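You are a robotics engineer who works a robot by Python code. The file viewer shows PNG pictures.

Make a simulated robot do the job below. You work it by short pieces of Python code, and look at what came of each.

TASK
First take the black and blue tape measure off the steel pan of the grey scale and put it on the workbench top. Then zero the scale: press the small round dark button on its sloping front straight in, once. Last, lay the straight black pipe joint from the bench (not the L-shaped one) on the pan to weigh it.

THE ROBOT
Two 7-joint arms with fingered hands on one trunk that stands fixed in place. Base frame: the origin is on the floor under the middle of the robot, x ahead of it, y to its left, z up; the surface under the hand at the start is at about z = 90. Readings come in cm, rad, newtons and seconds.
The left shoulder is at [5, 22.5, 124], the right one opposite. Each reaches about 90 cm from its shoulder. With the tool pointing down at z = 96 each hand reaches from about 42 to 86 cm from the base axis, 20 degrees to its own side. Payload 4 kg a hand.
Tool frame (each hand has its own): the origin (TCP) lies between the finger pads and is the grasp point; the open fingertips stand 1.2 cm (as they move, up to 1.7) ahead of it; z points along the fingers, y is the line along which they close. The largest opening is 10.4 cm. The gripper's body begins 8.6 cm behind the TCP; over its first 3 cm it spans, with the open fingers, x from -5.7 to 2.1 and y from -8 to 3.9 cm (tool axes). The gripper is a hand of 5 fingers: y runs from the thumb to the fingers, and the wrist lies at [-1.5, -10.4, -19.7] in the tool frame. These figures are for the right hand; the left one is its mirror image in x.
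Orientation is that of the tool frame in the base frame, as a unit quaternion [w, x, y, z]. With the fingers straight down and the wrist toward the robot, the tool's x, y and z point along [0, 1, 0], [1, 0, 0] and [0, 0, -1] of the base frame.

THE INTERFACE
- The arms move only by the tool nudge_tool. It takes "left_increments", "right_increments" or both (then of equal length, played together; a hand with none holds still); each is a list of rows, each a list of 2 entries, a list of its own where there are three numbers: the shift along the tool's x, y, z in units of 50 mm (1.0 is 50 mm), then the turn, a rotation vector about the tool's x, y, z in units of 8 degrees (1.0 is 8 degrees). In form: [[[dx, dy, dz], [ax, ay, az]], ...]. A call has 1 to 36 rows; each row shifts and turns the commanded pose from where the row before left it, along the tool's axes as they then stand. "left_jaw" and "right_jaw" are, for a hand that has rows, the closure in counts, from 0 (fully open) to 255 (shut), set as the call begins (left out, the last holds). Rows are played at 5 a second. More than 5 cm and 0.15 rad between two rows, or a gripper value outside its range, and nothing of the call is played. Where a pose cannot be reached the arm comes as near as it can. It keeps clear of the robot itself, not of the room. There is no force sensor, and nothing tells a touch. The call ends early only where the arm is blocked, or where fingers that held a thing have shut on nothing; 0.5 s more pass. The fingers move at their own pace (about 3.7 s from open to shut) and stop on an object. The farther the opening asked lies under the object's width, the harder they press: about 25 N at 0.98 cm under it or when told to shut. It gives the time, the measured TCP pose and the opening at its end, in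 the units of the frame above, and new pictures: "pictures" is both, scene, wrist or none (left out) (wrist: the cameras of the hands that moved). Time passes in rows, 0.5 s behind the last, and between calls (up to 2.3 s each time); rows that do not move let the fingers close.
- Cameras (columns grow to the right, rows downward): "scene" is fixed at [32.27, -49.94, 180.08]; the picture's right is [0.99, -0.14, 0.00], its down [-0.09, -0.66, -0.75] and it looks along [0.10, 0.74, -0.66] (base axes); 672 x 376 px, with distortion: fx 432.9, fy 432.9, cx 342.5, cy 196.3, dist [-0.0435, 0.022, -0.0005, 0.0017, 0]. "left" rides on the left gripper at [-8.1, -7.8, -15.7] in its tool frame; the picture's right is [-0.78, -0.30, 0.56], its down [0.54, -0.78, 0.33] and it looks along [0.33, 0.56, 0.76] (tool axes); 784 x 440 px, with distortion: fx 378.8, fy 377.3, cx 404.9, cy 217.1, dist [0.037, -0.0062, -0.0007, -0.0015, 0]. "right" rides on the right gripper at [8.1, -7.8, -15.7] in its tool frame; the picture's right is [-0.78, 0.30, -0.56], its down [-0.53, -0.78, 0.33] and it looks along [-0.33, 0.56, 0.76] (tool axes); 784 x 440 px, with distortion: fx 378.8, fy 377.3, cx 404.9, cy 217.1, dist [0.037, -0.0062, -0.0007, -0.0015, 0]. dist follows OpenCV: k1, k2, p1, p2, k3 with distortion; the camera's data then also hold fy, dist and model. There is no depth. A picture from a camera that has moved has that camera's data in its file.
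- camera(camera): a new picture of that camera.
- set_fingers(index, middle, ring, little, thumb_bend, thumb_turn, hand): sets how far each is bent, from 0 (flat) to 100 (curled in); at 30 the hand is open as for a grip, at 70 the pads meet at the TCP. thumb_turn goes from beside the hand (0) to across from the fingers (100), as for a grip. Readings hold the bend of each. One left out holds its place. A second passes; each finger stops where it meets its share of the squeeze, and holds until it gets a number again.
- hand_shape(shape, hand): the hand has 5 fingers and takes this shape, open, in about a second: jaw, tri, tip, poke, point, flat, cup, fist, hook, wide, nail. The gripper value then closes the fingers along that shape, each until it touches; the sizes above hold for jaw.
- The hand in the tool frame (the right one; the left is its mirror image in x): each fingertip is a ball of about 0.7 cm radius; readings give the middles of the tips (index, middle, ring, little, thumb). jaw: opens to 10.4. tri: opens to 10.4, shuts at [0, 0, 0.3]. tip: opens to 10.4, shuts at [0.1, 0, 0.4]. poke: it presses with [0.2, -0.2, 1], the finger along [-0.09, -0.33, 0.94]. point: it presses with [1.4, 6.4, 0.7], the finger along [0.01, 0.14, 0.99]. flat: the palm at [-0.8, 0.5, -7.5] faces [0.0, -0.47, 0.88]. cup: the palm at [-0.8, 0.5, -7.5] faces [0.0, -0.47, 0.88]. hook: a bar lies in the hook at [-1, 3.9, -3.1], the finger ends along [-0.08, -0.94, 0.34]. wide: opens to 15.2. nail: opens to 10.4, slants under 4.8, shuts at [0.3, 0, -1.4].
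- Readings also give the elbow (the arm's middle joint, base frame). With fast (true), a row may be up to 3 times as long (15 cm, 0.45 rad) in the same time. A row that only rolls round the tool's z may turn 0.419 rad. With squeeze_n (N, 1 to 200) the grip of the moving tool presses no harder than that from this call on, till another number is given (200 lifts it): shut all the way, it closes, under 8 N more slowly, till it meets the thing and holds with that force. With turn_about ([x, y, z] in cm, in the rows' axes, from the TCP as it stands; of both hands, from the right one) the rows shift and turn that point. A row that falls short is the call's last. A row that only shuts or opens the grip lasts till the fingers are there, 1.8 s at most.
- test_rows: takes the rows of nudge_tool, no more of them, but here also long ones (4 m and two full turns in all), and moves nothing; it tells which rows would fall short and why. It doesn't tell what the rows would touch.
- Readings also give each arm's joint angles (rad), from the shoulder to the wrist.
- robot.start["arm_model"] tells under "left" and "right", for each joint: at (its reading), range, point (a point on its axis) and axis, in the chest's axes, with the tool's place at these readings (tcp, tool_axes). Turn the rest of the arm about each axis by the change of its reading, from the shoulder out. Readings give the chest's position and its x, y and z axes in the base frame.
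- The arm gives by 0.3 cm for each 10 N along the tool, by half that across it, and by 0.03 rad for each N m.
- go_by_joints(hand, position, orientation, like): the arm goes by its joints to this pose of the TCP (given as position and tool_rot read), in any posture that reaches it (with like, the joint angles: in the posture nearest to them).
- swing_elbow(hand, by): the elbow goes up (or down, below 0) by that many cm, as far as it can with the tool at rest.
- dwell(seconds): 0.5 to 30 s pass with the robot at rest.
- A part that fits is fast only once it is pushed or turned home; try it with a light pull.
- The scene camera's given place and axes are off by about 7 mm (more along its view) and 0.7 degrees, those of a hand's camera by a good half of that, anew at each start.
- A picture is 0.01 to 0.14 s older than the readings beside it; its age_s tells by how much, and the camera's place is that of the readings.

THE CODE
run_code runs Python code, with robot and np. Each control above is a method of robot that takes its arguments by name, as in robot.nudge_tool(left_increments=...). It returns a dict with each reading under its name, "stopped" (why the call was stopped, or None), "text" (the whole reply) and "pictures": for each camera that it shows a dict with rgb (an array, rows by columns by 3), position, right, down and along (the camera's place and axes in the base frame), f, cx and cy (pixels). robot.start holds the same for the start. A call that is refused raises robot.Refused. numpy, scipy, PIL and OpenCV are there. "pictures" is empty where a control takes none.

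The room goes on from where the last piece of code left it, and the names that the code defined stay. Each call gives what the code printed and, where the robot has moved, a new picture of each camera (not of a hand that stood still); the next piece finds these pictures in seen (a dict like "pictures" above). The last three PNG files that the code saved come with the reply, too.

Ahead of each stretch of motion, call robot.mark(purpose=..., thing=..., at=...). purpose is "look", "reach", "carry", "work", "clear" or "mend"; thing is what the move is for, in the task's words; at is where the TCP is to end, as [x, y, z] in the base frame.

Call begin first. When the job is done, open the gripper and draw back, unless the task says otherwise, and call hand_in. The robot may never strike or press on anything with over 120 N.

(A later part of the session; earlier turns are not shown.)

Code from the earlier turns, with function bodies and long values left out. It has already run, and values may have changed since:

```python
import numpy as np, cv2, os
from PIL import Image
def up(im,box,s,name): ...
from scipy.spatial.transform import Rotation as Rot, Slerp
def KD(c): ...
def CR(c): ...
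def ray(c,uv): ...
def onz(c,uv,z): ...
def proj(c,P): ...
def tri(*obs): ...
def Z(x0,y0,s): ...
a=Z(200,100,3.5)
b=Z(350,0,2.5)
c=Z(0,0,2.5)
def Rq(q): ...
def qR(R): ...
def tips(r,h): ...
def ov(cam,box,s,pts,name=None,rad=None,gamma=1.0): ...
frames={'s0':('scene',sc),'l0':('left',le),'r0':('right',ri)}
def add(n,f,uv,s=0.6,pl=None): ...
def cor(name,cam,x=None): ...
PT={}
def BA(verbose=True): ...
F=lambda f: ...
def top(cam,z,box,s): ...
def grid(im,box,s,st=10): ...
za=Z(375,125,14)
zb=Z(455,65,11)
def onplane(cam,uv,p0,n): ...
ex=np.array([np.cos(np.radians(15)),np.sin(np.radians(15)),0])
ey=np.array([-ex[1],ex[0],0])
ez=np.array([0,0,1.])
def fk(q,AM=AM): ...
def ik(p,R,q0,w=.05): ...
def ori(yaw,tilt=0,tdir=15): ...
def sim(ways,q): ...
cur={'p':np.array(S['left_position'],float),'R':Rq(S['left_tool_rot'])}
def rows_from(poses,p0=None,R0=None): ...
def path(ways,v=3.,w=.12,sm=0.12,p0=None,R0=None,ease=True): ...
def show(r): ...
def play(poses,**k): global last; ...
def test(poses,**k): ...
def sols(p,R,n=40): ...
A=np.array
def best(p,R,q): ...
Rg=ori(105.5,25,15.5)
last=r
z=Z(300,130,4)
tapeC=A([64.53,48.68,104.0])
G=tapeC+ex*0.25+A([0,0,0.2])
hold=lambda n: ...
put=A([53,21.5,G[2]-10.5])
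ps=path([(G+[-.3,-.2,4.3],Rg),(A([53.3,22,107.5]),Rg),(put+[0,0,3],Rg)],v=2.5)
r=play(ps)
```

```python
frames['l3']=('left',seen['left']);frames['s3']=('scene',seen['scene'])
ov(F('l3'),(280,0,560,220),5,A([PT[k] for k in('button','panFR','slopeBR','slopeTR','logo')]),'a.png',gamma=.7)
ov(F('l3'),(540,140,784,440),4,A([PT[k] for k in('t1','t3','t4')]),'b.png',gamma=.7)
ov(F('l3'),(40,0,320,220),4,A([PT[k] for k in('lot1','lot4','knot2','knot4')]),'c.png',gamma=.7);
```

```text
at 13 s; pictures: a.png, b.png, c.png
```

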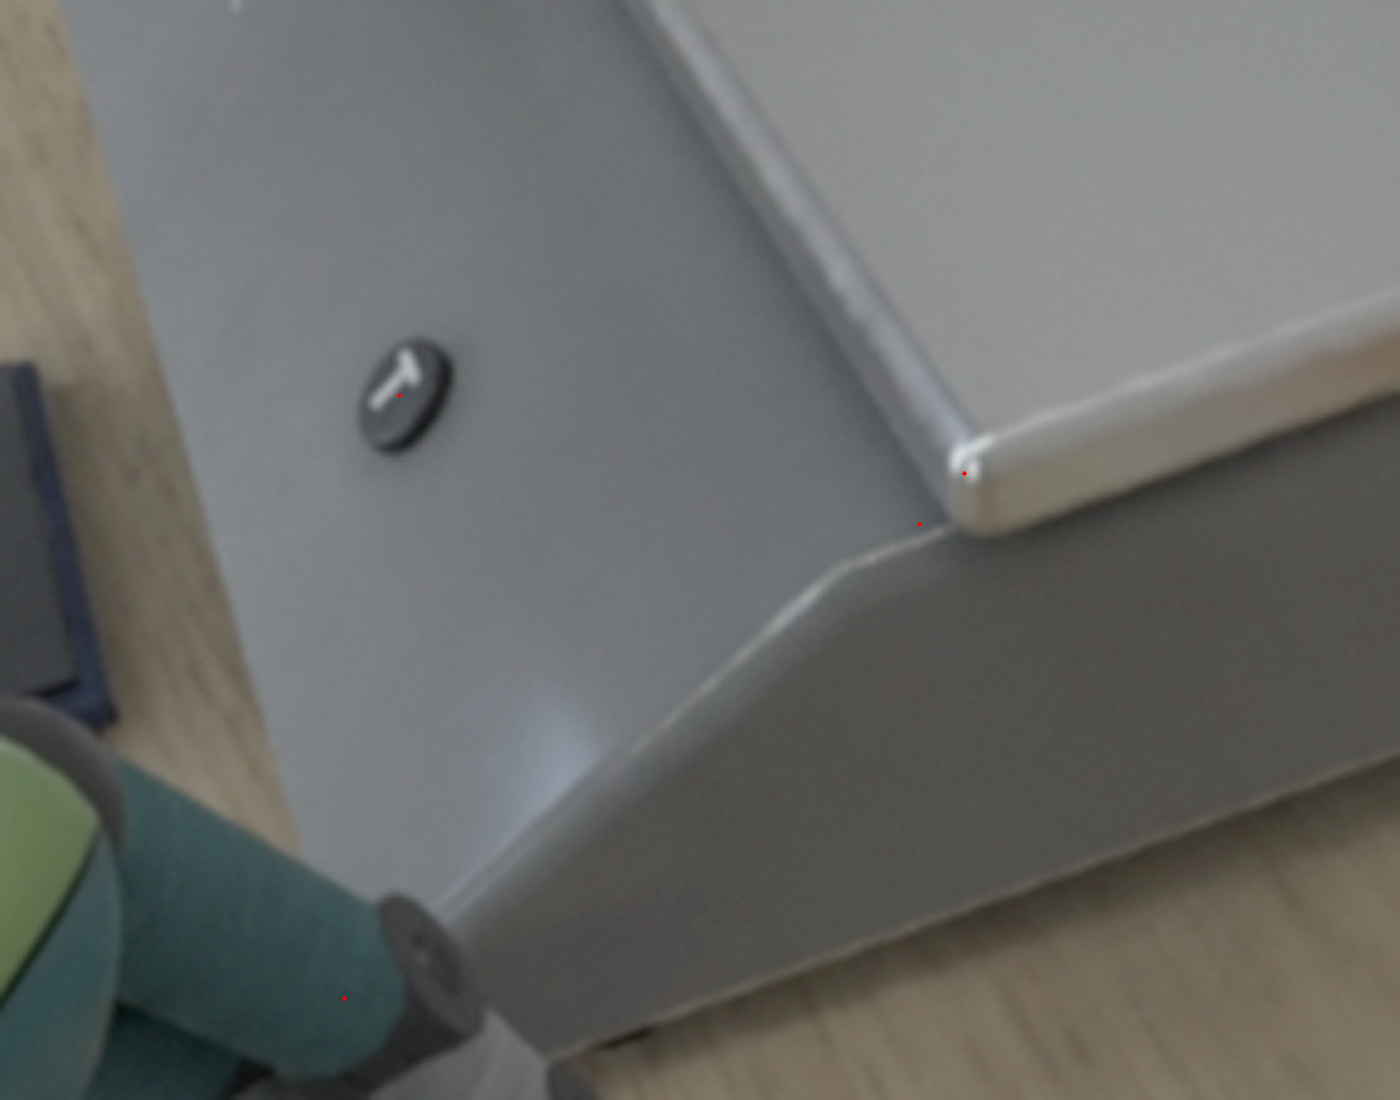

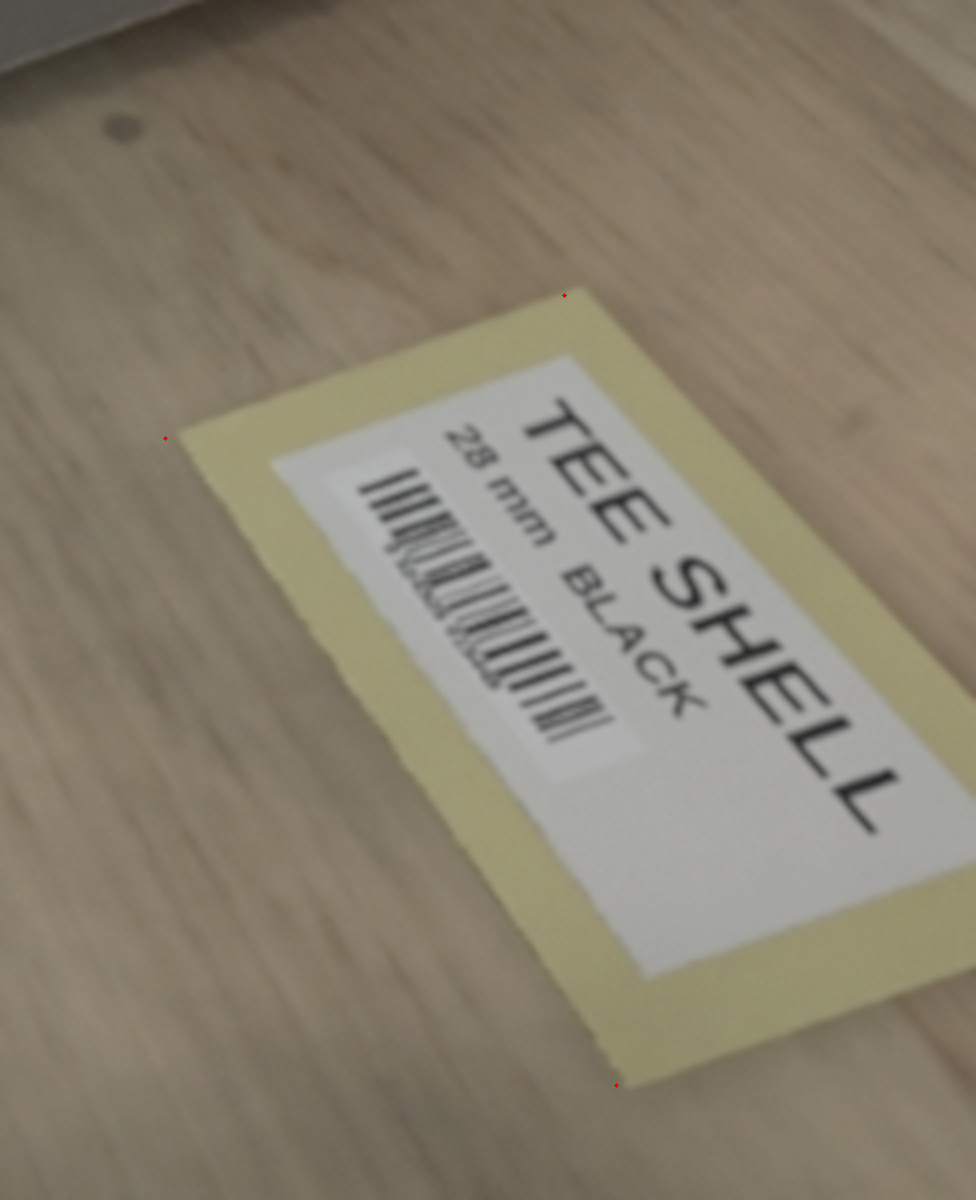

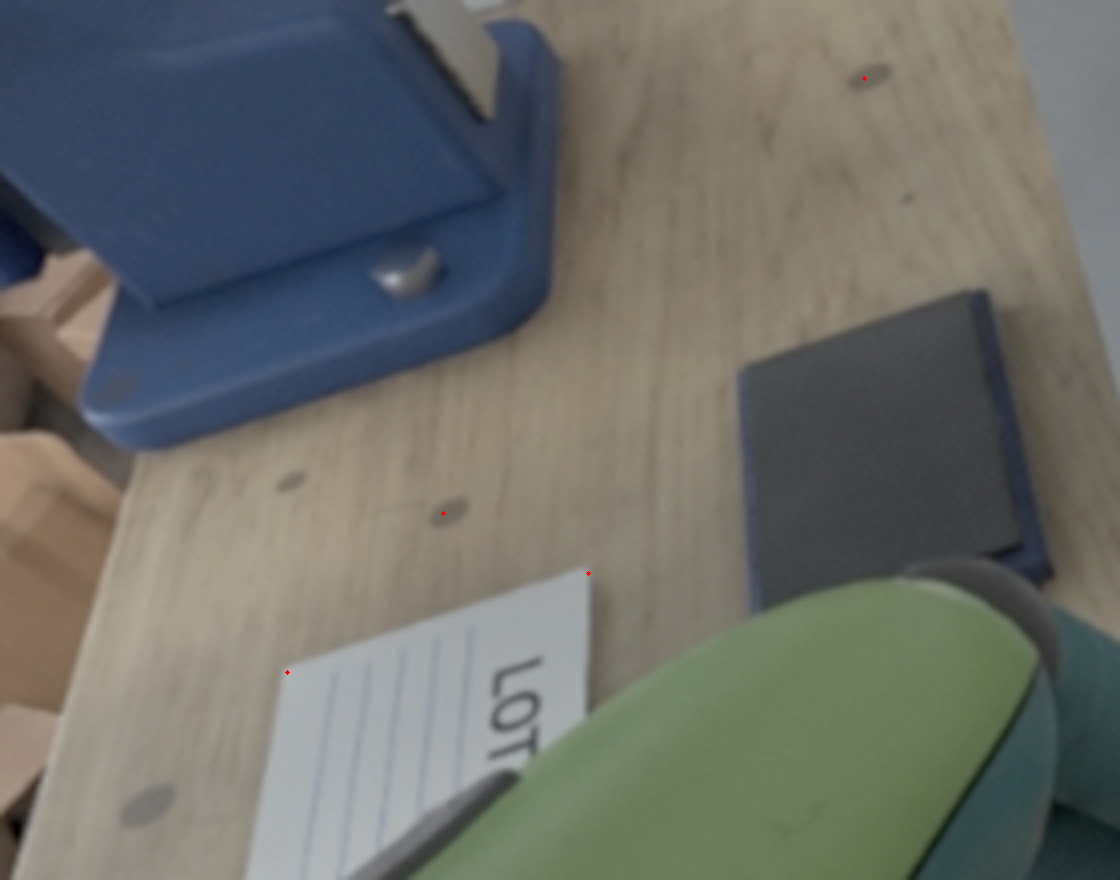

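```python
z1=Z(280,0,5);z2=Z(540,140,4);z3=Z(40,0,4)
add('button','l3',z1(395,385),.8);add('panFR','l3',z1(962,460),1.5)
add('t1','l3',z2(581,286),.8);add('t4','l3',z2(179,433),.8);add('t3','l3',z2(629,1089),.8)
add('lot1','l3',z3(590,567),.8);add('lot4','l3',z3(282,671),.8);add('knot2','l3',z3(870,76),.8);add('knot4','l3',z3(449,513),.8)
add('knot6','l3',z2(122,128),.8,'bench');add('knot6','r0',c(219,258))
add('benchBL','l2',(462,53),1.2);add('panBL','l2',(481.5,88.5),1.5)
BA()
# side profile
pb=onz(F('l3'),z1(900,933),90.4);print('side',pb,pb@ey, PT['panFR']@ey)
for off in (0,.5):
  E=A([onplane(F('l3'),z1(*uv),pb+ey*off,ey) for uv in [(445,910),(640,747),(740,660),(835,575),(945,530)]]);print(np.c_[E@ex,E[:,2]],np.degrees(np.arctan2(E[3,2]-E[0,2],(E[3]-E[0])@ex)))
  E=A([onplane(F('s0'),a(*uv),pb+ey*off,ey) for uv in [(573,487),(655,425)]]);print(np.c_[E@ex,E[:,2]],np.degrees(np.arctan2(E[1,2]-E[0,2],(E[1]-E[0])@ex)))
print('btn',PT['button']@ex,PT['button'][2],'logo',PT['logo']@ex,PT['logo'][2])
```

```text
panFL [ 49.67  60.91 100.12] [('s0', 0.3), ('l0', 0.2), ('l1', 0.9)]
panFR [ 57.82  30.61 100.11] [('s0', 0.6), ('l0', 0.2), ('l3', 0.6)]
button [50.36 38.58 96.53] [('s0', 0.3), ('l0', 0.2), ('l3', 0.2)]
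lot1 [30.95 41.95 90.1 ] [('s0', 0.4), ('l0', 0.3), ('l3', 0.4)]
lot2 [34.26 29.75 90.08] [('s0', 0.2), ('l0', 0.1)]
lot3 [26.96 27.73 90.09] [('s0', 0.1), ('l0', 0.0)]
lot4 [23.58 39.99 90.11] [('s0', 0.7), ('l0', 0.4), ('l3', 1.0)]
knot1 [45.5  30.02 90.08] [('s0', 0.2), ('l0', 0.0)]
knot2 [34.46 62.76 90.08] [('s0', 0.3), ('l0', 0.1), ('l3', 0.4)]
knot3 [42.42 73.41 90.09] [('s0', 0.3), ('l0', 0.1)]
knot4 [26.01 45.04 90.06] [('s0', 0.6), ('l0', 0.2), ('l3', 0.8)]
logo [46.36 52.93 96.55] [('s0', 0.1), ('l0', 0.0)]
slopeBL [41.64 57.59 93.76] [('s0', 0.3), ('l0', 0.1)]
slopeBR [49.26 29.29 94.09] [('s0', 0.2), ('l0', 0.1)]
slopeTR [57.46 31.56 98.62] [('s0', 0.4), ('l0', 0.2)]
tapeFRbot [ 61.68  46.39 100.75] [('s0', 0.9), ('l0', 0.3), ('l1', 0.9)]
t1 [70.81 27.47 90.1 ] [('r0', 0.3), ('l0', 0.6), ('l3', 0.8)]
t2 [73.43 17.96 90.09] [('r0', 0.2), ('l0', 0.2), ('s0', 0.5)]
t4 [64.12 25.65 90.07] [('r0', 0.2), ('l0', 0.6), ('l3', 0.4)]
blue [ 66.35   0.37 101.87] [('s0', 0.2), ('r0', 0.1)]
white [ 73.66  -3.86 109.93] [('s0', 0.1), ('r0', 0.0)]
knot5 [95.41 -7.75 90.08] [('s0', 0.3), ('r0', 0.3)]
spout [ 69.27   8.84 107.9 ] [('s0', 0.6), ('r0', 0.2)]
t3 [66.7  16.03 90.09] [('r0', 0.5), ('l3', 0.2)]
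panBL [ 71.33  66.98 100.11] [('l0', 0.3), ('l1', 0.4), ('l2', 0.6)]
panBR [ 79.69  36.4  100.11] [('l0', 0.0)]
label [ 64.93  46.7  104.18] [('l1', 0.3), ('s0', 0.3), ('l0', 1.3)]
lock [ 66.22  49.01 107.15] [('l1', 0.2), ('l0', 0.2)]
benchBL [71.57 86.36 90.09] [('l1', 0.4), ('s0', 0.5), ('l0', 0.4), ('l2', 0.4)]
knot6 [64.91 32.   90.09] [('l3', 0.1), ('r0', 0.1)]
fix s0 [ 0.33 -0.21]
fix s0 [0.01 0.1 ]
fix s0 [-0.06  0.3 ]
fix s0 [0.48 0.28]
fix s0 [ 0.22 -0.07]
fix l0 [-0.09  2.23]
fix l0 [ 0.76 -0.79]
fix l0 [-1.43 -0.83]
fix l0 [1.31 1.34]
fix l0 [-3.02  3.24]
fix r0 [-0.82  1.2 ]
fix r0 [-0.57 -0.62]
fix r0 [0.03 1.66]
fix r0 [ 1.31 -2.07]
{'scene': array([0.26, 0.23, 0.11, 0.58, 0.14, 0.09]), 'left': array([ 0.21,  0.18,  0.41,  0.41,  0.13, -0.17]), 'right': array([ 0.2 ,  0.4 ,  0.09, -0.16,  0.36,  0.25])} {'bench': np.float64(90.08539238607389), 'pan': np.float64(100.11119904585364)} 19.269727208231885
side [56.75 31.81 90.4 ] 16.036447873212186 14.601874353631185
[[56.76 94.44]
 [59.85 96.14]
 [61.32 97.  ]
 [62.64 97.81]
 [64.05 97.9 ]] 29.8344697393064
[[55.52 93.64]
 [62.38 97.77]] 31.059869036608827
[[56.73 93.86]
 [59.91 95.62]
 [61.42 96.5 ]
 [62.78 97.33]
 [64.23 97.42]] 29.834469739306318
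[[55.77 93.05]
 [62.68 97.21]] 31.05986903660883
btn 58.62489022955951 96.53422283487393 logo 58.48264542972588 96.54777793861012
at 13 s; pictures: none, as the robot has not moved
```

```python
put=A([53,21.5,93.62])
r=play(path([(put,Rg)],v=1.1))
robot.mark(purpose='clear',thing='black and blue tape measure',at=[48,32,107])
r=play(hold(1),left_jaw=110)
```

```text
t 14.5 stopped None pos [53.21, 21.49, 93.68] cmd [53.   21.5  93.62] roterr 0.004 w 2.15
q [1.733, 0.429, -2.171, 1.796, -1.878, 1.707, 0.23] elbow [37.18, 35.77, 128.02] bend [61.0, 61.0, 62.0, 67.0, 59.0, 100.0] tips [[-0.5, 1.87, 0.37], [1.16, 1.94, 0.42], [2.78, 1.78, 0.0], [4.25, 1.4, -1.18], [-0.03, -2.27, 0.32]]
t 16.0 stopped None pos [53.09, 21.53, 93.57] cmd [53.   21.5  93.62] roterr 0.004 w 5.91
q [1.731, 0.429, -2.171, 1.794, -1.878, 1.705, 0.23] elbow [37.18, 35.77, 128.02] bend [47.0, 47.0, 48.0, 47.0, 47.0, 100.0] tips [[-0.64, 3.62, 0.38], [1.07, 3.64, 0.39], [2.77, 3.75, 0.0], [4.29, 3.88, -1.18], [-0.01, -3.79, 0.25]]
at 16 s; pictures: scene, left
```

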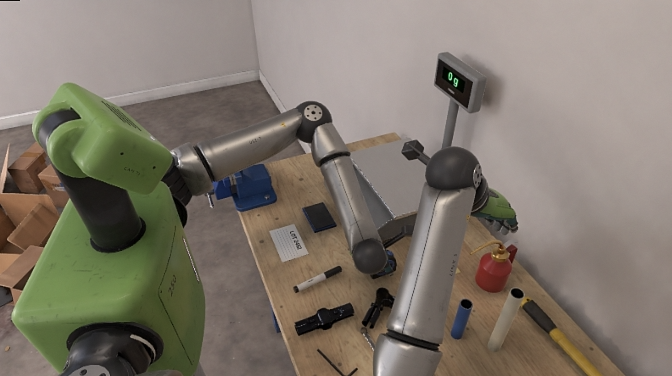

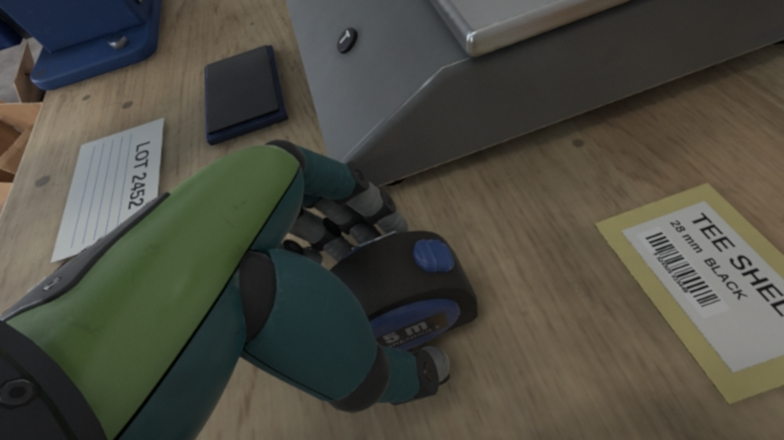

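```python
frames['l4']=('left',seen['left'])
n=-ex*.5+ez*np.sqrt(.75);B=PT['button'].copy()
fd=A([.09,-.33,.94]);fd/=np.linalg.norm(fd);pp=A([-.2,-.2,1.])
def align(R,f,d):
    u=R@f;ax=np.cross(u,d);return Rot.from_rotvec(ax/np.linalg.norm(ax)*np.arccos(u@d)).as_matrix()@R
qn=A(last['left_joint angles']);Rp0=align(Rg,fd,-n)
for roll in (0,-10,-20,-30,-45,-60,-90):
    R=Rot.from_rotvec(n*np.radians(roll)).as_matrix()@Rp0
    for h in (0,6):
        q,e,m=best(B+n*h-R@pp,R,qn);print(roll,h,q,'e%.2f m%.2f'%(e,m),fk(q)[2][3],fk(q)[2][5],'turn %.0f'%np.degrees(Rot.from_matrix(R.T@Rg).magnitude()),'cam',B+n*h-R@pp+R@[-8.1,-7.8,-15.7])
```

```text
0 0 [ 1.84  0.64 -2.42  1.92 -2.03  1.88  0.33] e0.00 m0.13 [ 33.21  42.34 130.32] [ 44.41  19.85 108.83] turn 22 cam [ 52.58  26.08 111.95]
0 6 [ 2.03  0.64 -2.48  2.08 -1.91  1.9   0.37] e0.00 m0.08 [ 31.64  42.25 135.43] [ 41.51  19.07 114.03] turn 22 cam [ 49.68  25.3  117.15]
-10 0 [ 1.83  0.65 -2.46  1.99 -2.18  1.91  0.27] e0.00 m0.10 [ 33.15  42.54 129.95] [ 41.84  19.96 107.42] turn 24 cam [ 50.91  24.61 110.8 ]
-10 6 [ 2.02  0.63 -2.53  2.15 -2.05  1.92  0.32] e0.00 m0.04 [ 31.76  42.2  135.23] [ 38.94  19.19 112.61] turn 24 cam [ 48.02  23.84 116.  ]
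-20 0 [ 1.81  0.67 -2.49  2.05 -2.35  1.94  0.19] e0.00 m0.07 [ 32.79  43.21 129.3 ] [ 39.3   20.58 106.09] turn 29 cam [ 49.02  23.52 109.59]
-20 6 [ 2.    0.65 -2.57  2.22 -2.22  1.96  0.24] e0.00 m0.00 [ 31.58  42.8  134.55] [ 36.4   19.81 111.29] turn 29 cam [ 46.13  22.74 114.78]
-30 0 [ 1.79  0.71 -2.52  2.11 -2.56  1.97  0.08] e0.00 m0.04 [ 31.98  44.46 128.36] [ 36.86  21.69 104.9 ] turn 37 cam [ 46.97  22.82 108.34]
-30 6 [ 1.96  0.73 -2.57  2.27 -2.45  2.01  0.09] e0.45 m0.00 [ 30.45  44.94 132.85] [ 34.26  21.02 110.34] turn 37 cam [ 44.07  22.05 113.53]
-45 0 [ 1.76  0.79 -2.57  2.17 -2.86  1.97 -0.12] e0.53 m0.00 [ 30.28  46.57 127.17] [ 33.89  23.7  103.57] turn 50 cam [ 43.72  22.58 106.49]
-45 6 [ 1.91  0.89 -2.57  2.34 -2.86  2.01 -0.23] e0.92 m0.00 [ 27.04  49.1  129.99] [ 31.24  23.72 109.21] turn 50 cam [ 40.82  21.81 111.69]
-60 0 [ 1.78  0.73 -2.57  2.18 -2.86  1.96 -0.28] e5.78 m0.00 [ 31.61  44.95 128.09] [ 34.1   22.05 104.38] turn 63 cam [ 40.46  23.31 104.78]
-60 6 [ 1.93  0.82 -2.57  2.37 -2.86  2.01 -0.37] e5.19 m0.00 [ 28.68  47.34 131.18] [ 30.92  22.02 110.04] turn 63 cam [ 37.57  22.53 109.98]
-90 0 [ 2.03  0.84 -2.57  2.27 -2.86  1.58 -0.85] e15.18 m0.00 [ 27.38  47.84 133.32] [ 35.28  23.56 112.32] turn 92 cam [ 34.81  27.41 102.24]
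-90 6 [ 2.58  2.57 -2.57  2.41 -2.76  0.56 -2.63] e6.23 m0.00 [-8.83 42.46 98.82] [ 21.96  40.64 110.71] turn 92 cam [ 31.91  26.63 107.44]
at 16 s; pictures: none, as the robot has not moved
```

```python
fd=A([-.01,.14,.99]);fd/=np.linalg.norm(fd);pp=A([-1.4,6.4,.7])
Rp0=align(Rg,fd,-n)
for roll in (10,0,-10):
    R=Rot.from_rotvec(n*np.radians(roll)).as_matrix()@Rp0
    for h in (0,4,8):
        q,e,m=best(B+n*h-R@pp,R,qn);print(roll,h,q,'e%.2f m%.2f'%(e,m),fk(q)[2][3],fk(q)[2][5],'turn %.0f'%np.degrees(Rot.from_matrix(R.T@Rg).magnitude()),'tcp',B+n*h-R@pp)
Rp=Rp0
w1=put+A([-2,-.5,8]);w2=B+n*7-Rp@pp
ps=path([(w1,Rg),(w2,Rp)],v=2.5);print(A([p for p,_ in ps]))
test(ps+[(B+n*2-Rp@pp,Rp),(B-n*.5-Rp@pp,Rp)])
ov(F('l4'),(320,15,375,65),16,A([B]),'a.png');
```

```text
10 0 [ 1.77  0.91 -2.07  2.05 -2.08  1.66  0.18] e0.00 m0.34 [ 27.7   48.95 127.69] [ 42.89  22.01 116.01] turn 14 tcp [51.   32.14 97.79]
10 4 [ 1.89  0.92 -2.11  2.14 -1.99  1.7   0.21] e0.00 m0.31 [ 26.71  49.3  130.27] [ 40.96  21.49 119.47] turn 14 tcp [ 49.07  31.63 101.25]
10 8 [ 2.    0.94 -2.11  2.21 -1.91  1.75  0.22] e0.00 m0.26 [ 25.55  49.66 132.34] [ 39.03  20.98 122.93] turn 14 tcp [ 47.14  31.11 104.71]
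0 0 [ 1.74  0.92 -2.08  2.11 -2.19  1.69  0.08] e0.00 m0.32 [ 27.34  49.34 126.98] [ 40.78  21.71 114.79] turn 9 tcp [50.04 32.04 97.23]
0 4 [ 1.88  0.93 -2.13  2.2  -2.1   1.72  0.11] e0.00 m0.29 [ 26.49  49.57 129.88] [ 38.85  21.19 118.25] turn 9 tcp [ 48.11  31.52 100.7 ]
0 8 [ 2.02  0.94 -2.17  2.28 -2.    1.75  0.12] e0.00 m0.23 [ 25.41  49.68 132.62] [ 36.92  20.67 121.71] turn 9 tcp [ 46.18  31.   104.16]
-10 0 [ 1.72  0.95 -2.1   2.17 -2.31  1.71 -0.04] e0.00 m0.30 [ 26.68  49.94 126.25] [ 38.63  21.83 113.61] turn 14 tcp [49.07 32.12 96.7 ]
-10 4 [ 1.85  0.96 -2.14  2.27 -2.22  1.75 -0.02] e0.00 m0.25 [ 25.87  50.24 128.85] [ 36.7   21.31 117.07] turn 14 tcp [ 47.14  31.6  100.17]
-10 8 [ 1.99  0.97 -2.18  2.35 -2.12  1.78  0.  ] e0.00 m0.17 [ 24.91  50.32 131.68] [ 34.77  20.79 120.53] turn 14 tcp [ 45.2   31.09 103.63]
[[ 52.81  21.45  94.4 ]
 [ 52.41  21.35  95.97]
 [ 51.83  21.21  98.32]
 [ 51.22  21.19 100.56]
 [ 50.43  22.37 101.79]
 [ 49.49  24.52 102.2 ]
 [ 48.55  26.72 102.57]
 [ 47.61  28.93 102.93]
 [ 46.97  30.4  103.18]
 [ 46.66  31.13 103.3 ]]
12 every row is in reach
left fingertips at the last pose, as now bent (base frame): [[50.3, 35.8, 96.3], [48.9, 35.5, 95.4], [47.2, 35.1, 95.0], [45.3, 34.9, 95.2], [51.2, 28.4, 97.0]]
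at 16 s; pictures: scene, a.png
```

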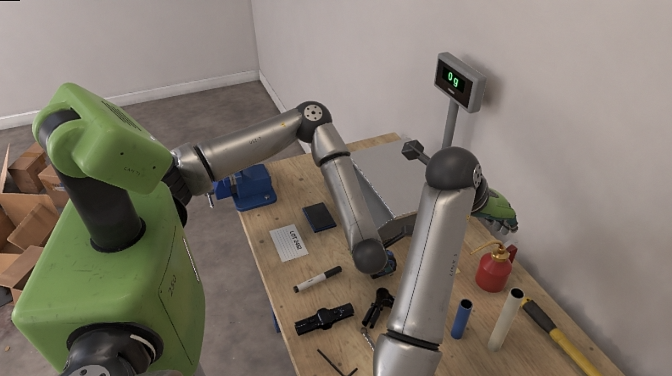

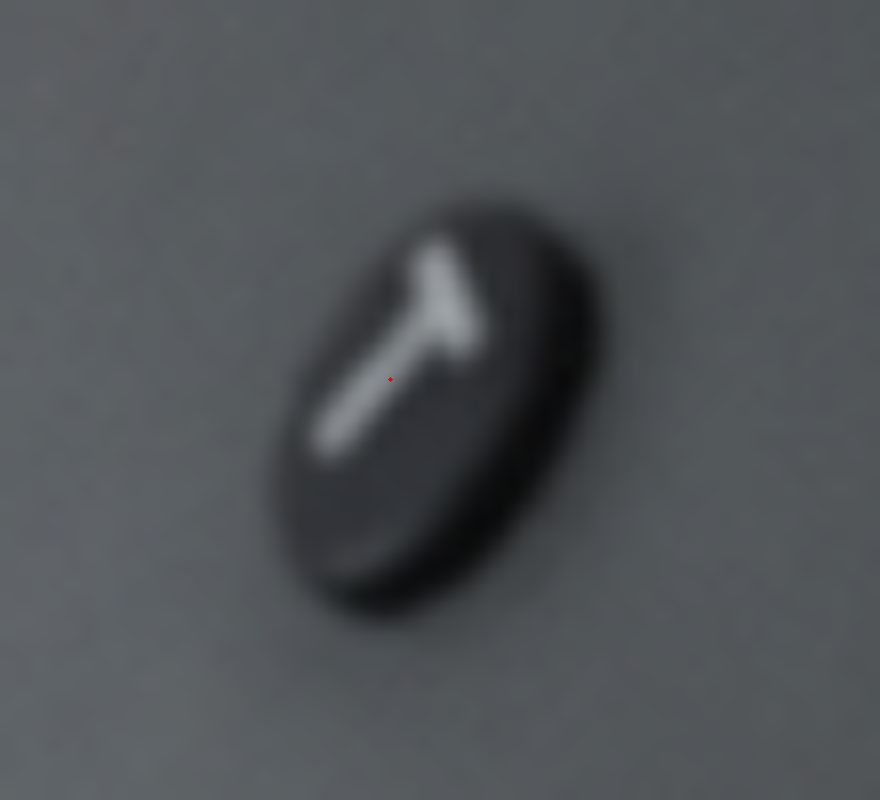

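```python
w1=put+A([-2,-.5,8.5]);w2=B+n*5-Rp@pp
robot.mark(purpose='reach',thing='small round dark button on the scale',at=w2.tolist())
r=play(path([(w1,Rg),(w2,Rp)],v=2.5))
r=robot.hand_shape(shape='point',hand='left');last=r;show(r)
```

```text
t 18.5 stopped None pos [47.7, 31.42, 101.51] cmd [ 47.63  31.39 101.56] roterr 0.004 w 5.89
q [1.998, 0.895, -2.244, 2.222, -2.042, 1.674, 0.143] elbow [26.51, 48.88, 132.53] bend [47.0, 47.0, 48.0, 47.0, 47.0, 100.0] tips [[-0.64, 3.62, 0.38], [1.07, 3.64, 0.39], [2.77, 3.75, 0.0], [4.29, 3.88, -1.18], [-0.01, -3.79, 0.25]]
t 20.1 stopped None pos [47.69, 31.38, 101.48] cmd [ 47.63  31.39 101.56] roterr 0.005 w 0.0
q [1.997, 0.894, -2.243, 2.222, -2.04, 1.674, 0.145] elbow [26.44, 48.78, 132.51] bend [27.0, 96.0, 98.0, 96.0, 97.0, 57.0] tips [[-1.38, 6.6, -0.17], [1.04, -0.76, -5.21], [2.45, -0.99, -5.85], [3.71, -1.18, -6.09], [-1.87, 3.29, -2.74]]
at 20 s; pictures: scene, left
```

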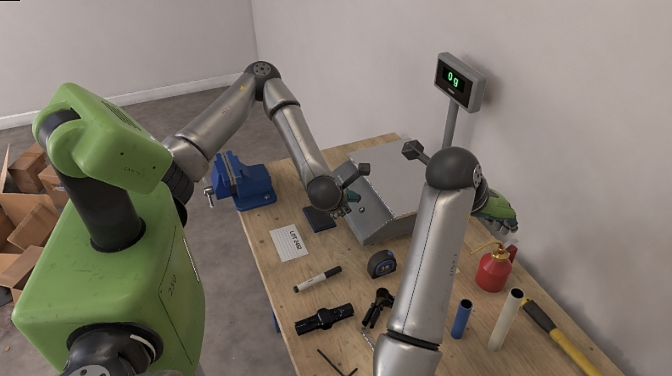

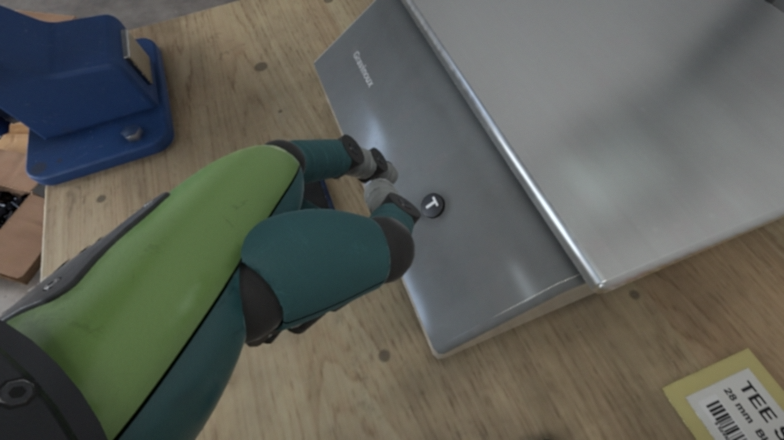

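```python
r=robot.camera(camera='left');print(r['text']);frames['l5']=('left',r['pictures']['left'])
T=tips(last,'left')
im=ov(F('l5'),(340,130,470,240),9,A([T[0],T[4],B]),'a.png',rad=.7,gamma=.7)
print(T, (T-B)@n)
ov(F('l5'),(240,0,784,440),2.5,A([PT[k] for k in('knot1','knot2','knot6','t1','t4','logo','panFR')]),'b.png');
```

```text
taken
[[ 47.51  38.12 101.52]
 [ 44.31  30.44 105.54]
 [ 42.84  29.9  105.42]
 [ 41.7   29.44 105.02]
 [ 47.24  35.02 104.37]] [ 5.75 11.77 12.45 12.72  8.75]
at 20 s; pictures: a.png, b.png
```

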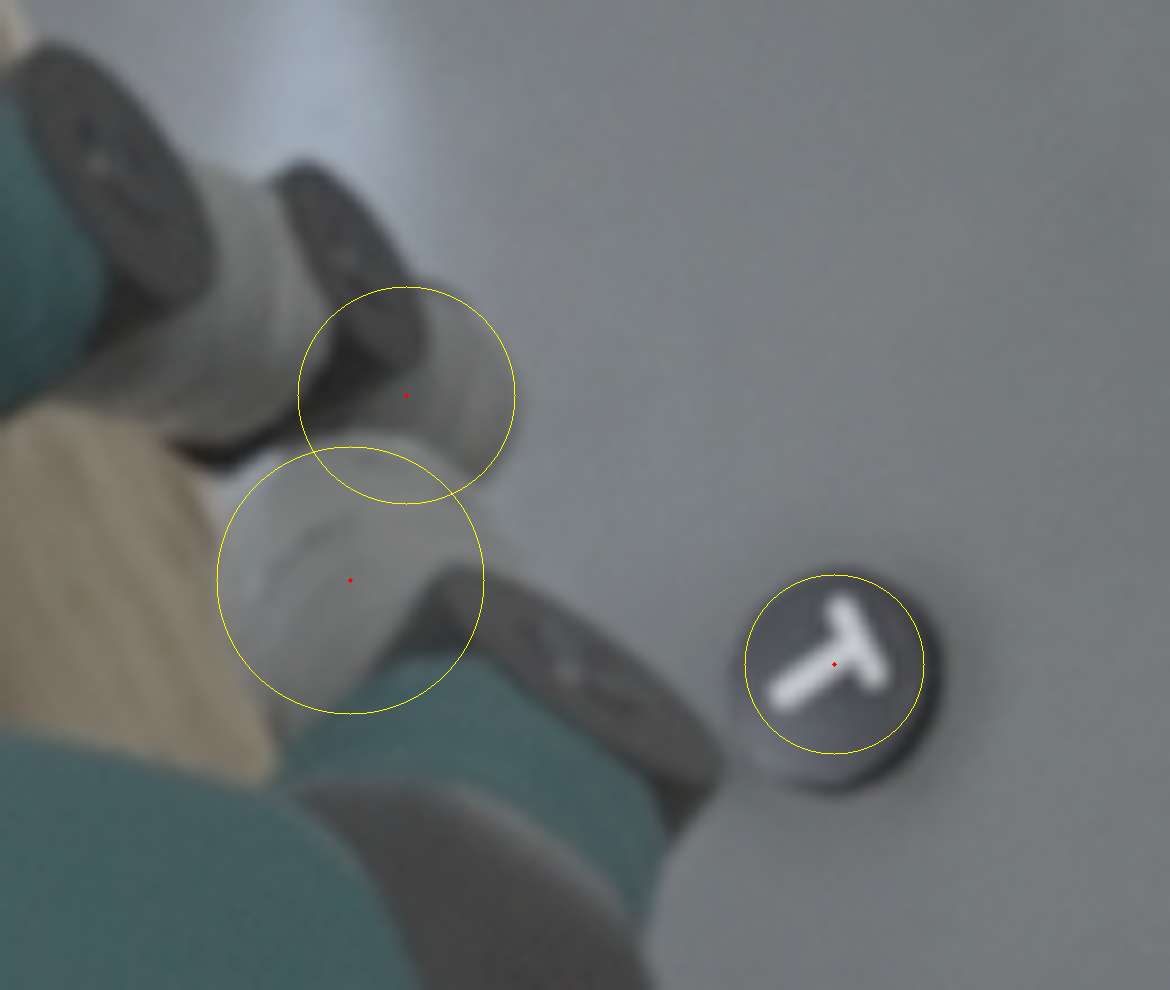

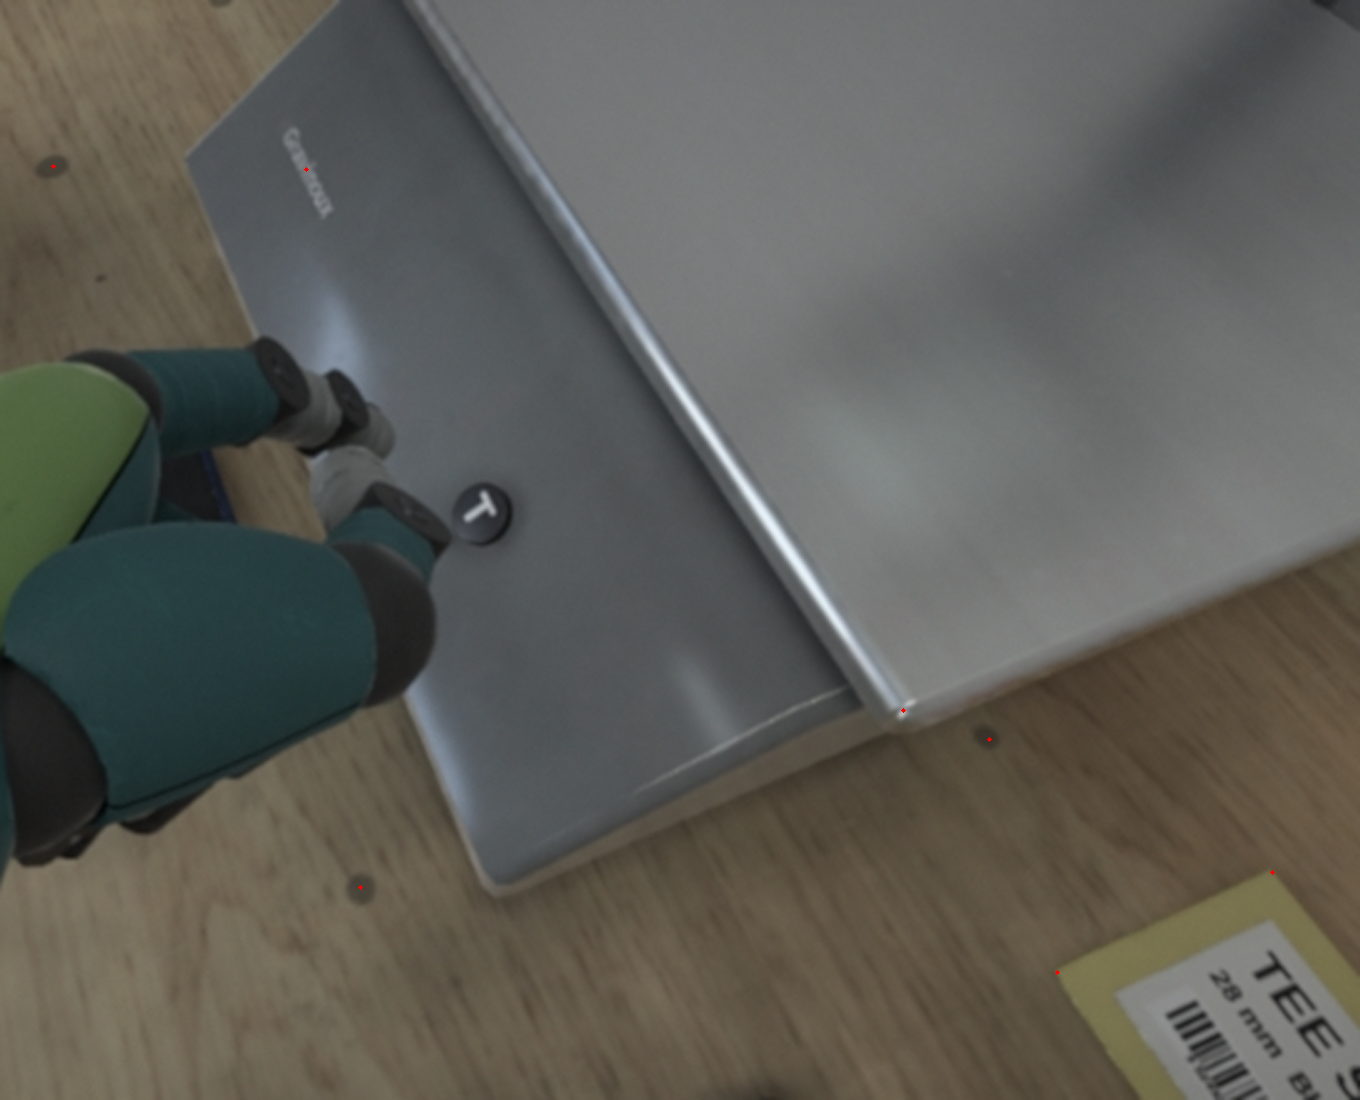

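```python
frames['s5']=('scene',robot.camera(camera='scene')['pictures']['scene'])
ic=A([-1.38,6.6,-.17]);Bc=B-ey*0.04
at=lambda h:Bc+n*(h+.7)-Rp@ic
robot.mark(purpose='work',thing='small round dark button on the scale',at=at(-.6).tolist())
r=play([(at(h),Rp) for h in (4.4,3.2,2.0,1.1,.55,.2,-.05,-.25,-.45,-.6)])
T=tips(r,'left');d=T[0]-B;print('h',d@n-.7,'lat',d@ey,d@np.cross(ey,n),'defl',(A(r['left_position'])-cur['p'])@n)
frames['l6']=('left',robot.camera(camera='left')['pictures']['left'])
ov(F('l6'),(340,130,440,220),10,A([T[0],B]),'a.png',gamma=.7);
```

```text
t 22.3 stopped None pos [50.39, 31.71, 96.83] cmd [50.5  31.79 96.6 ] roterr 0.019 w 9.59
q [1.843, 0.85, -2.22, 2.094, -2.14, 1.628, 0.143] elbow [28.76, 47.5, 129.4] bend [29.0, 100.0, 100.0, 100.0, 98.0, 88.0] tips [[-1.45, 6.3, 0.0], [0.96, -0.7, -5.66], [2.5, -0.92, -6.3], [3.75, -1.03, -6.68], [-1.73, 3.08, -2.62]]
h -0.35513395250374935 lat -0.39440057143693885 0.08501938760783914 defl 0.2589415386403041
at 22 s; pictures: scene, left, a.png
```

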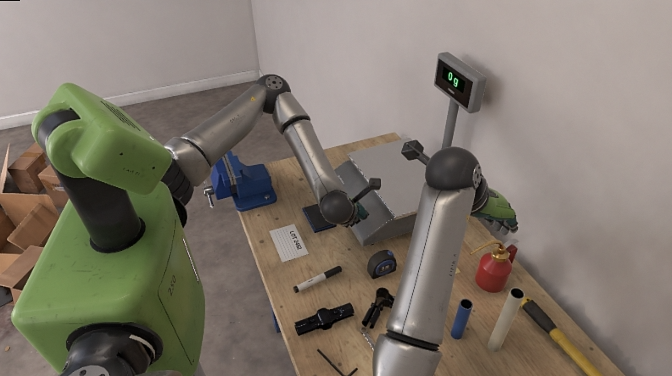

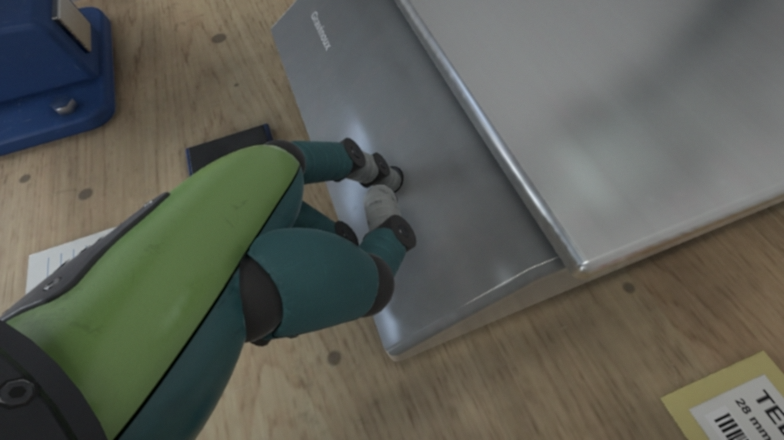

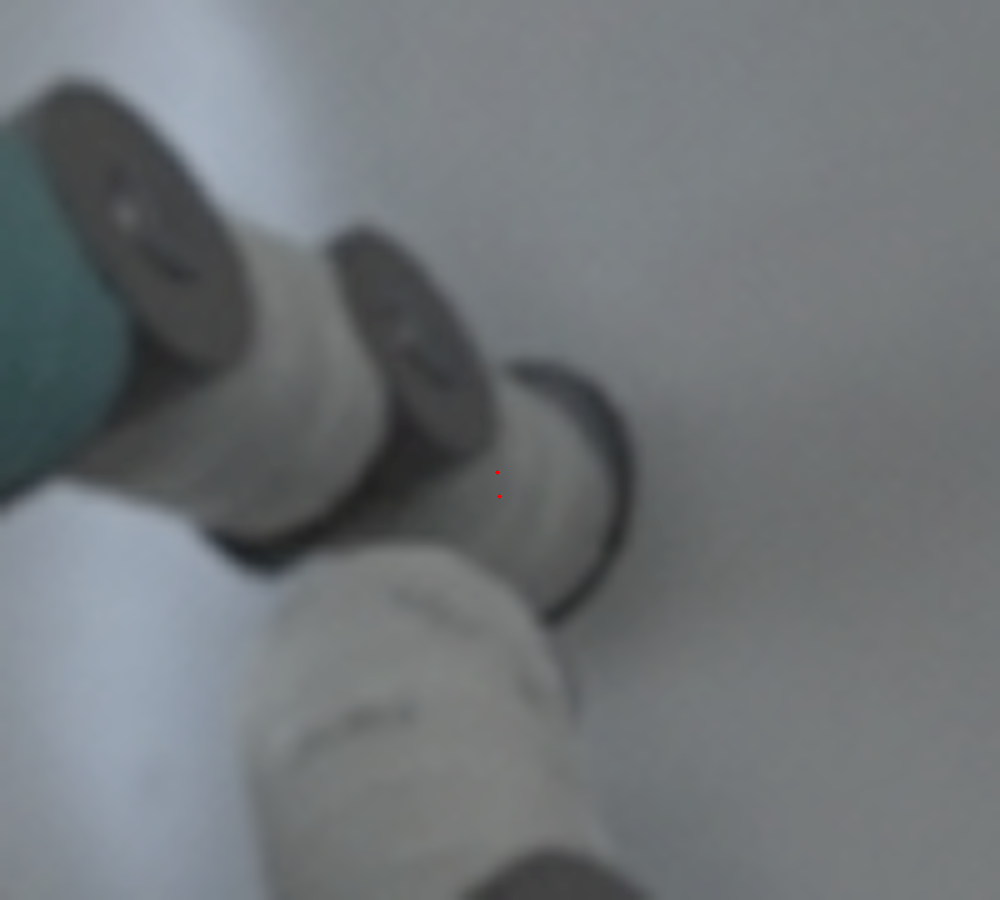

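```python
up_=np.cross(ey,n);up_*=np.sign(up_[2])
def rect(cam,c0,half=2.0,s=150):
    g=np.arange(-half,half,1/s);U,V=np.meshgrid(g,g)
    P=c0-U[...,None]*ey-V[...,None]*up_
    uv=proj(cam,P.reshape(-1,3)).reshape(*U.shape,2).astype('f4')
    im=cv2.remap(cam['rgb'],uv[...,0],uv[...,1],cv2.INTER_CUBIC);im=(255*(im/255.)**.65).astype(np.uint8)
    cv2.circle(im,(int(half*s),int(half*s)),int(.85*s),(255,255,0),1);return im
c0=B-n*.3
Image.fromarray(np.hstack([rect(F(f),c0,1.7,140) for f in('l4','l5','l6')])).save('a.png')
Image.fromarray(np.hstack([ov(cm,(428,45,492,118),9,None) for cm in(frames['s5'][1],seen['scene'])])).save('b.png')
ov(F('l6'),(200,0,784,440),2.5,A([PT[k] for k in('knot1','knot2','knot6','t1','t4','logo','panFR')]),'c.png');
```

```text
at 22 s; pictures: a.png, b.png, c.png
```

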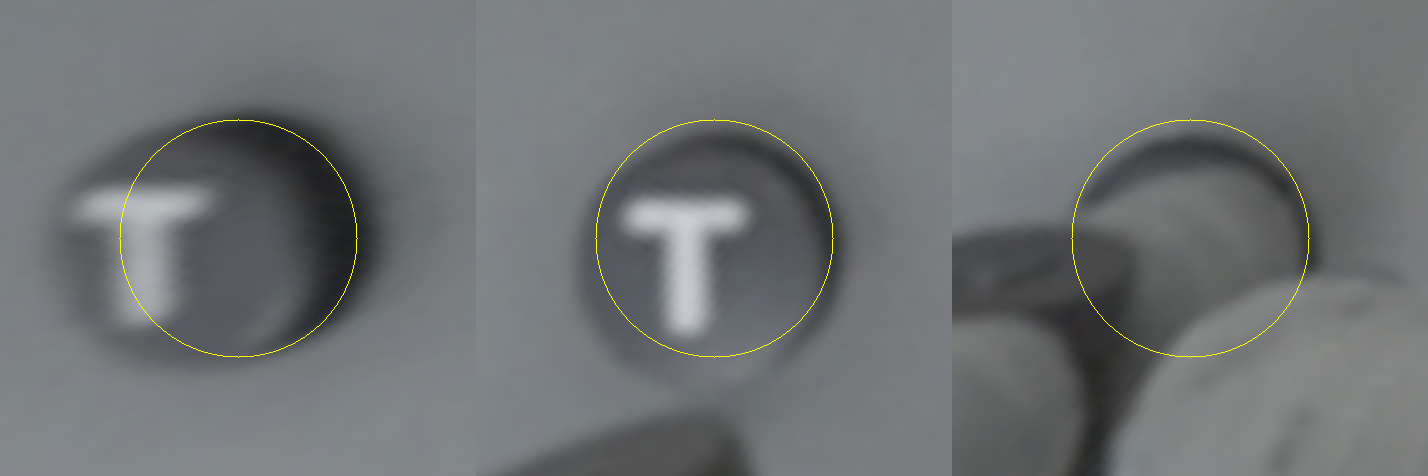

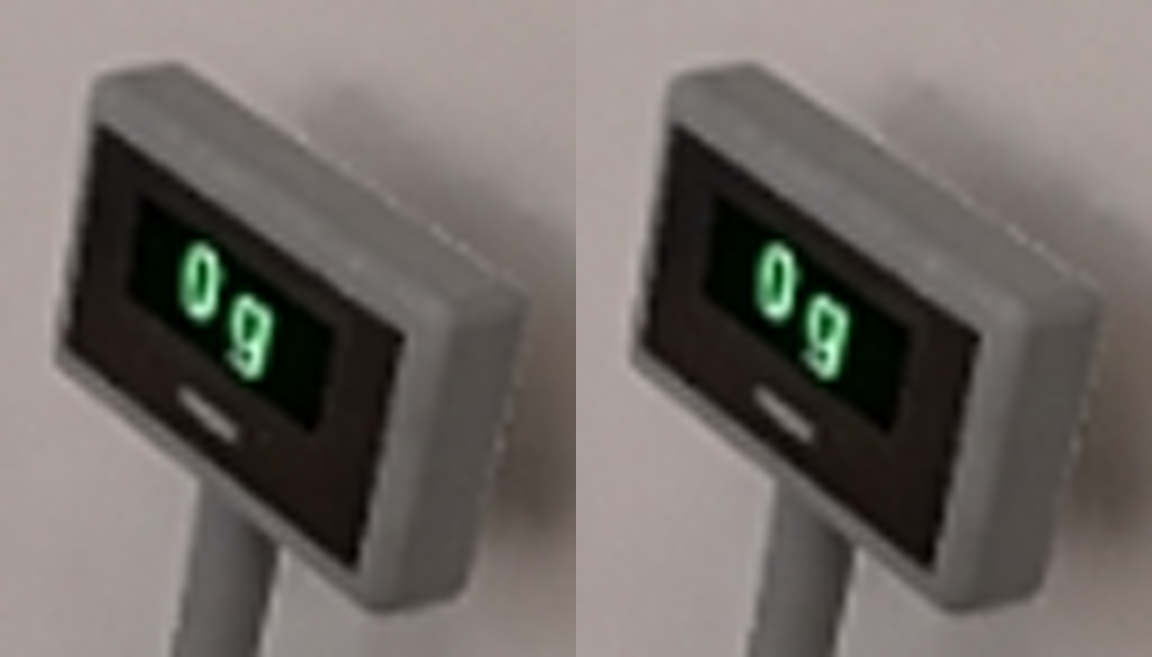

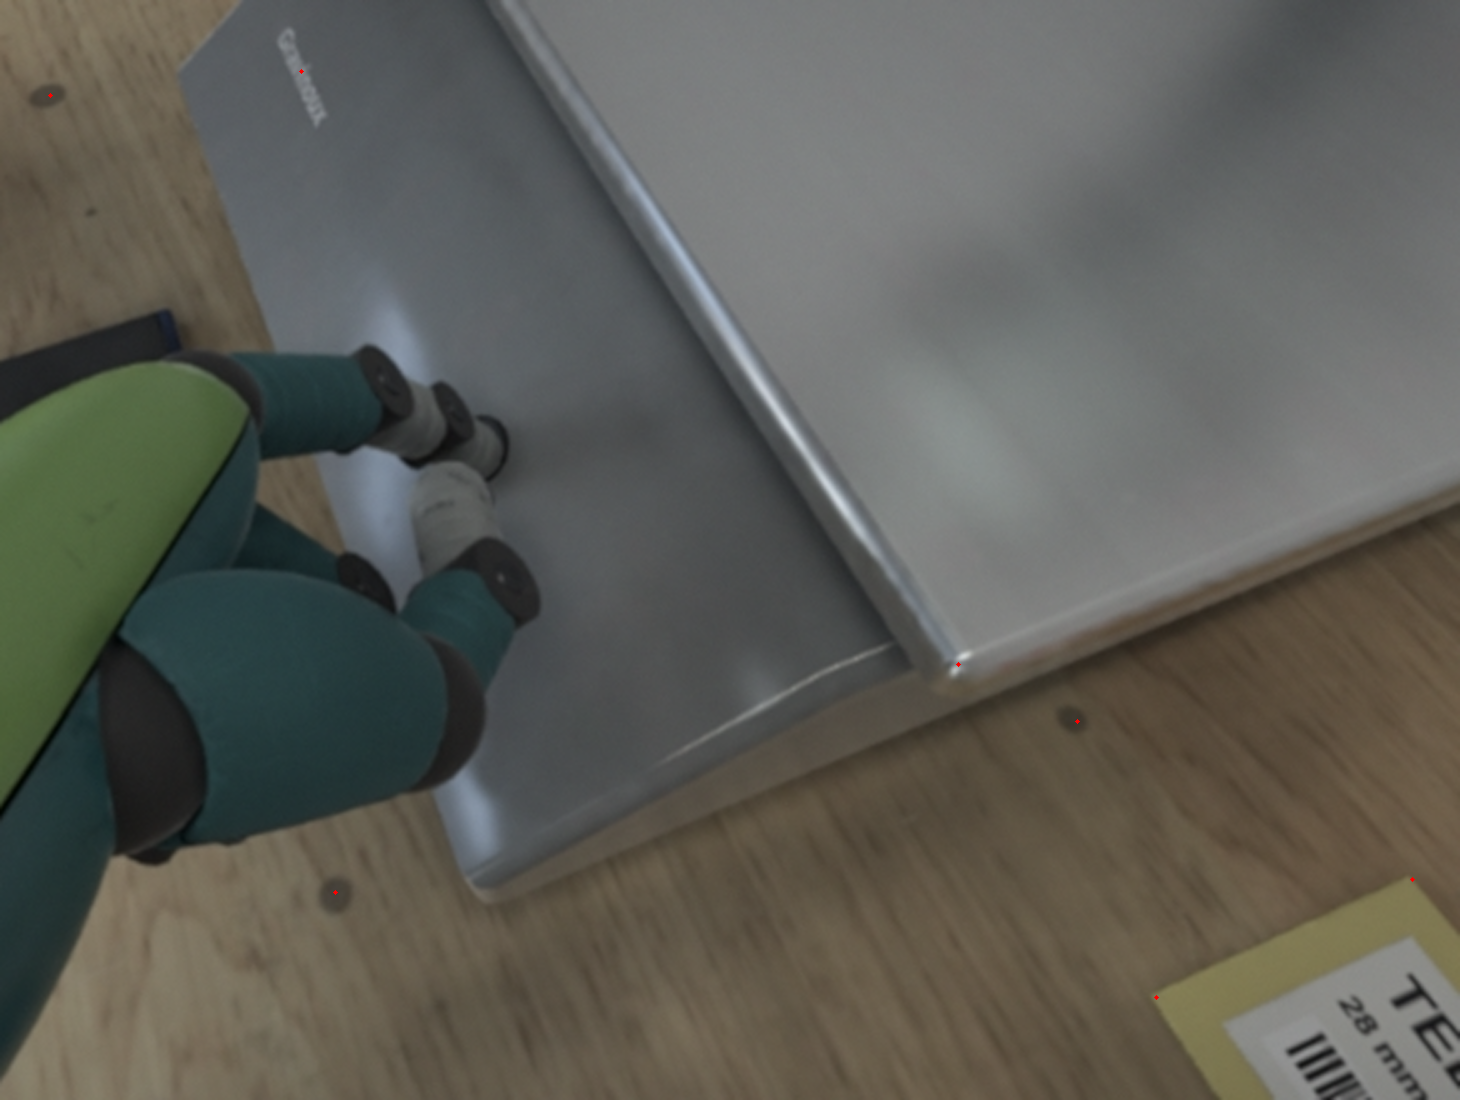

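```python
r=play([(at(h)+ey*s,Rp) for h,s in ((-.73,.04),(-.85,.08))])
T=tips(r,'left');d=T[0]-B;print('h',d@n-.7,'lat',d@ey,d@np.cross(ey,n),'defl',(A(r['left_position'])-cur['p'])@n)
frames['l7']=('left',robot.camera(camera='left')['pictures']['left'])
Image.fromarray(np.hstack([rect(F(f),c0,1.7,140) for f in('l5','l6','l7')])).save('a.png')
# pipe joint from scene camera
im=np.mean([frames[f][1]['rgb'].astype(float) for f in('s0','s1','s3','s5')],0).astype(np.uint8)
cs=F('s0');cs['rgb']=(255*(im/255.)**.55).astype(np.uint8)
bx=(25,48,-3,19)
Image.fromarray(grid(top(cs,91.9,bx,40),bx,40,2)).save('b.png')
ov(cs,(285,290,365,345),14,None,'c.png');
```

```text
t 23.2 stopped None pos [50.29, 31.75, 96.9] cmd [50.6  31.9  96.39] roterr 0.030 w 0.0
q [1.84, 0.841, -2.222, 2.091, -2.142, 1.639, 0.152] elbow [28.91, 47.51, 129.25] bend [28.0, 100.0, 100.0, 100.0, 98.0, 88.0] tips [[-1.3, 6.21, 0.07], [0.96, -0.7, -5.66], [2.5, -0.92, -6.3], [3.75, -1.03, -6.68], [-1.73, 3.08, -2.62]]
h -0.23665951115798778 lat -0.422572612628727 -0.0849286157731316 defl 0.6126832273176326
at 23 s; pictures: scene, left, a.png, b.png, c.png
```

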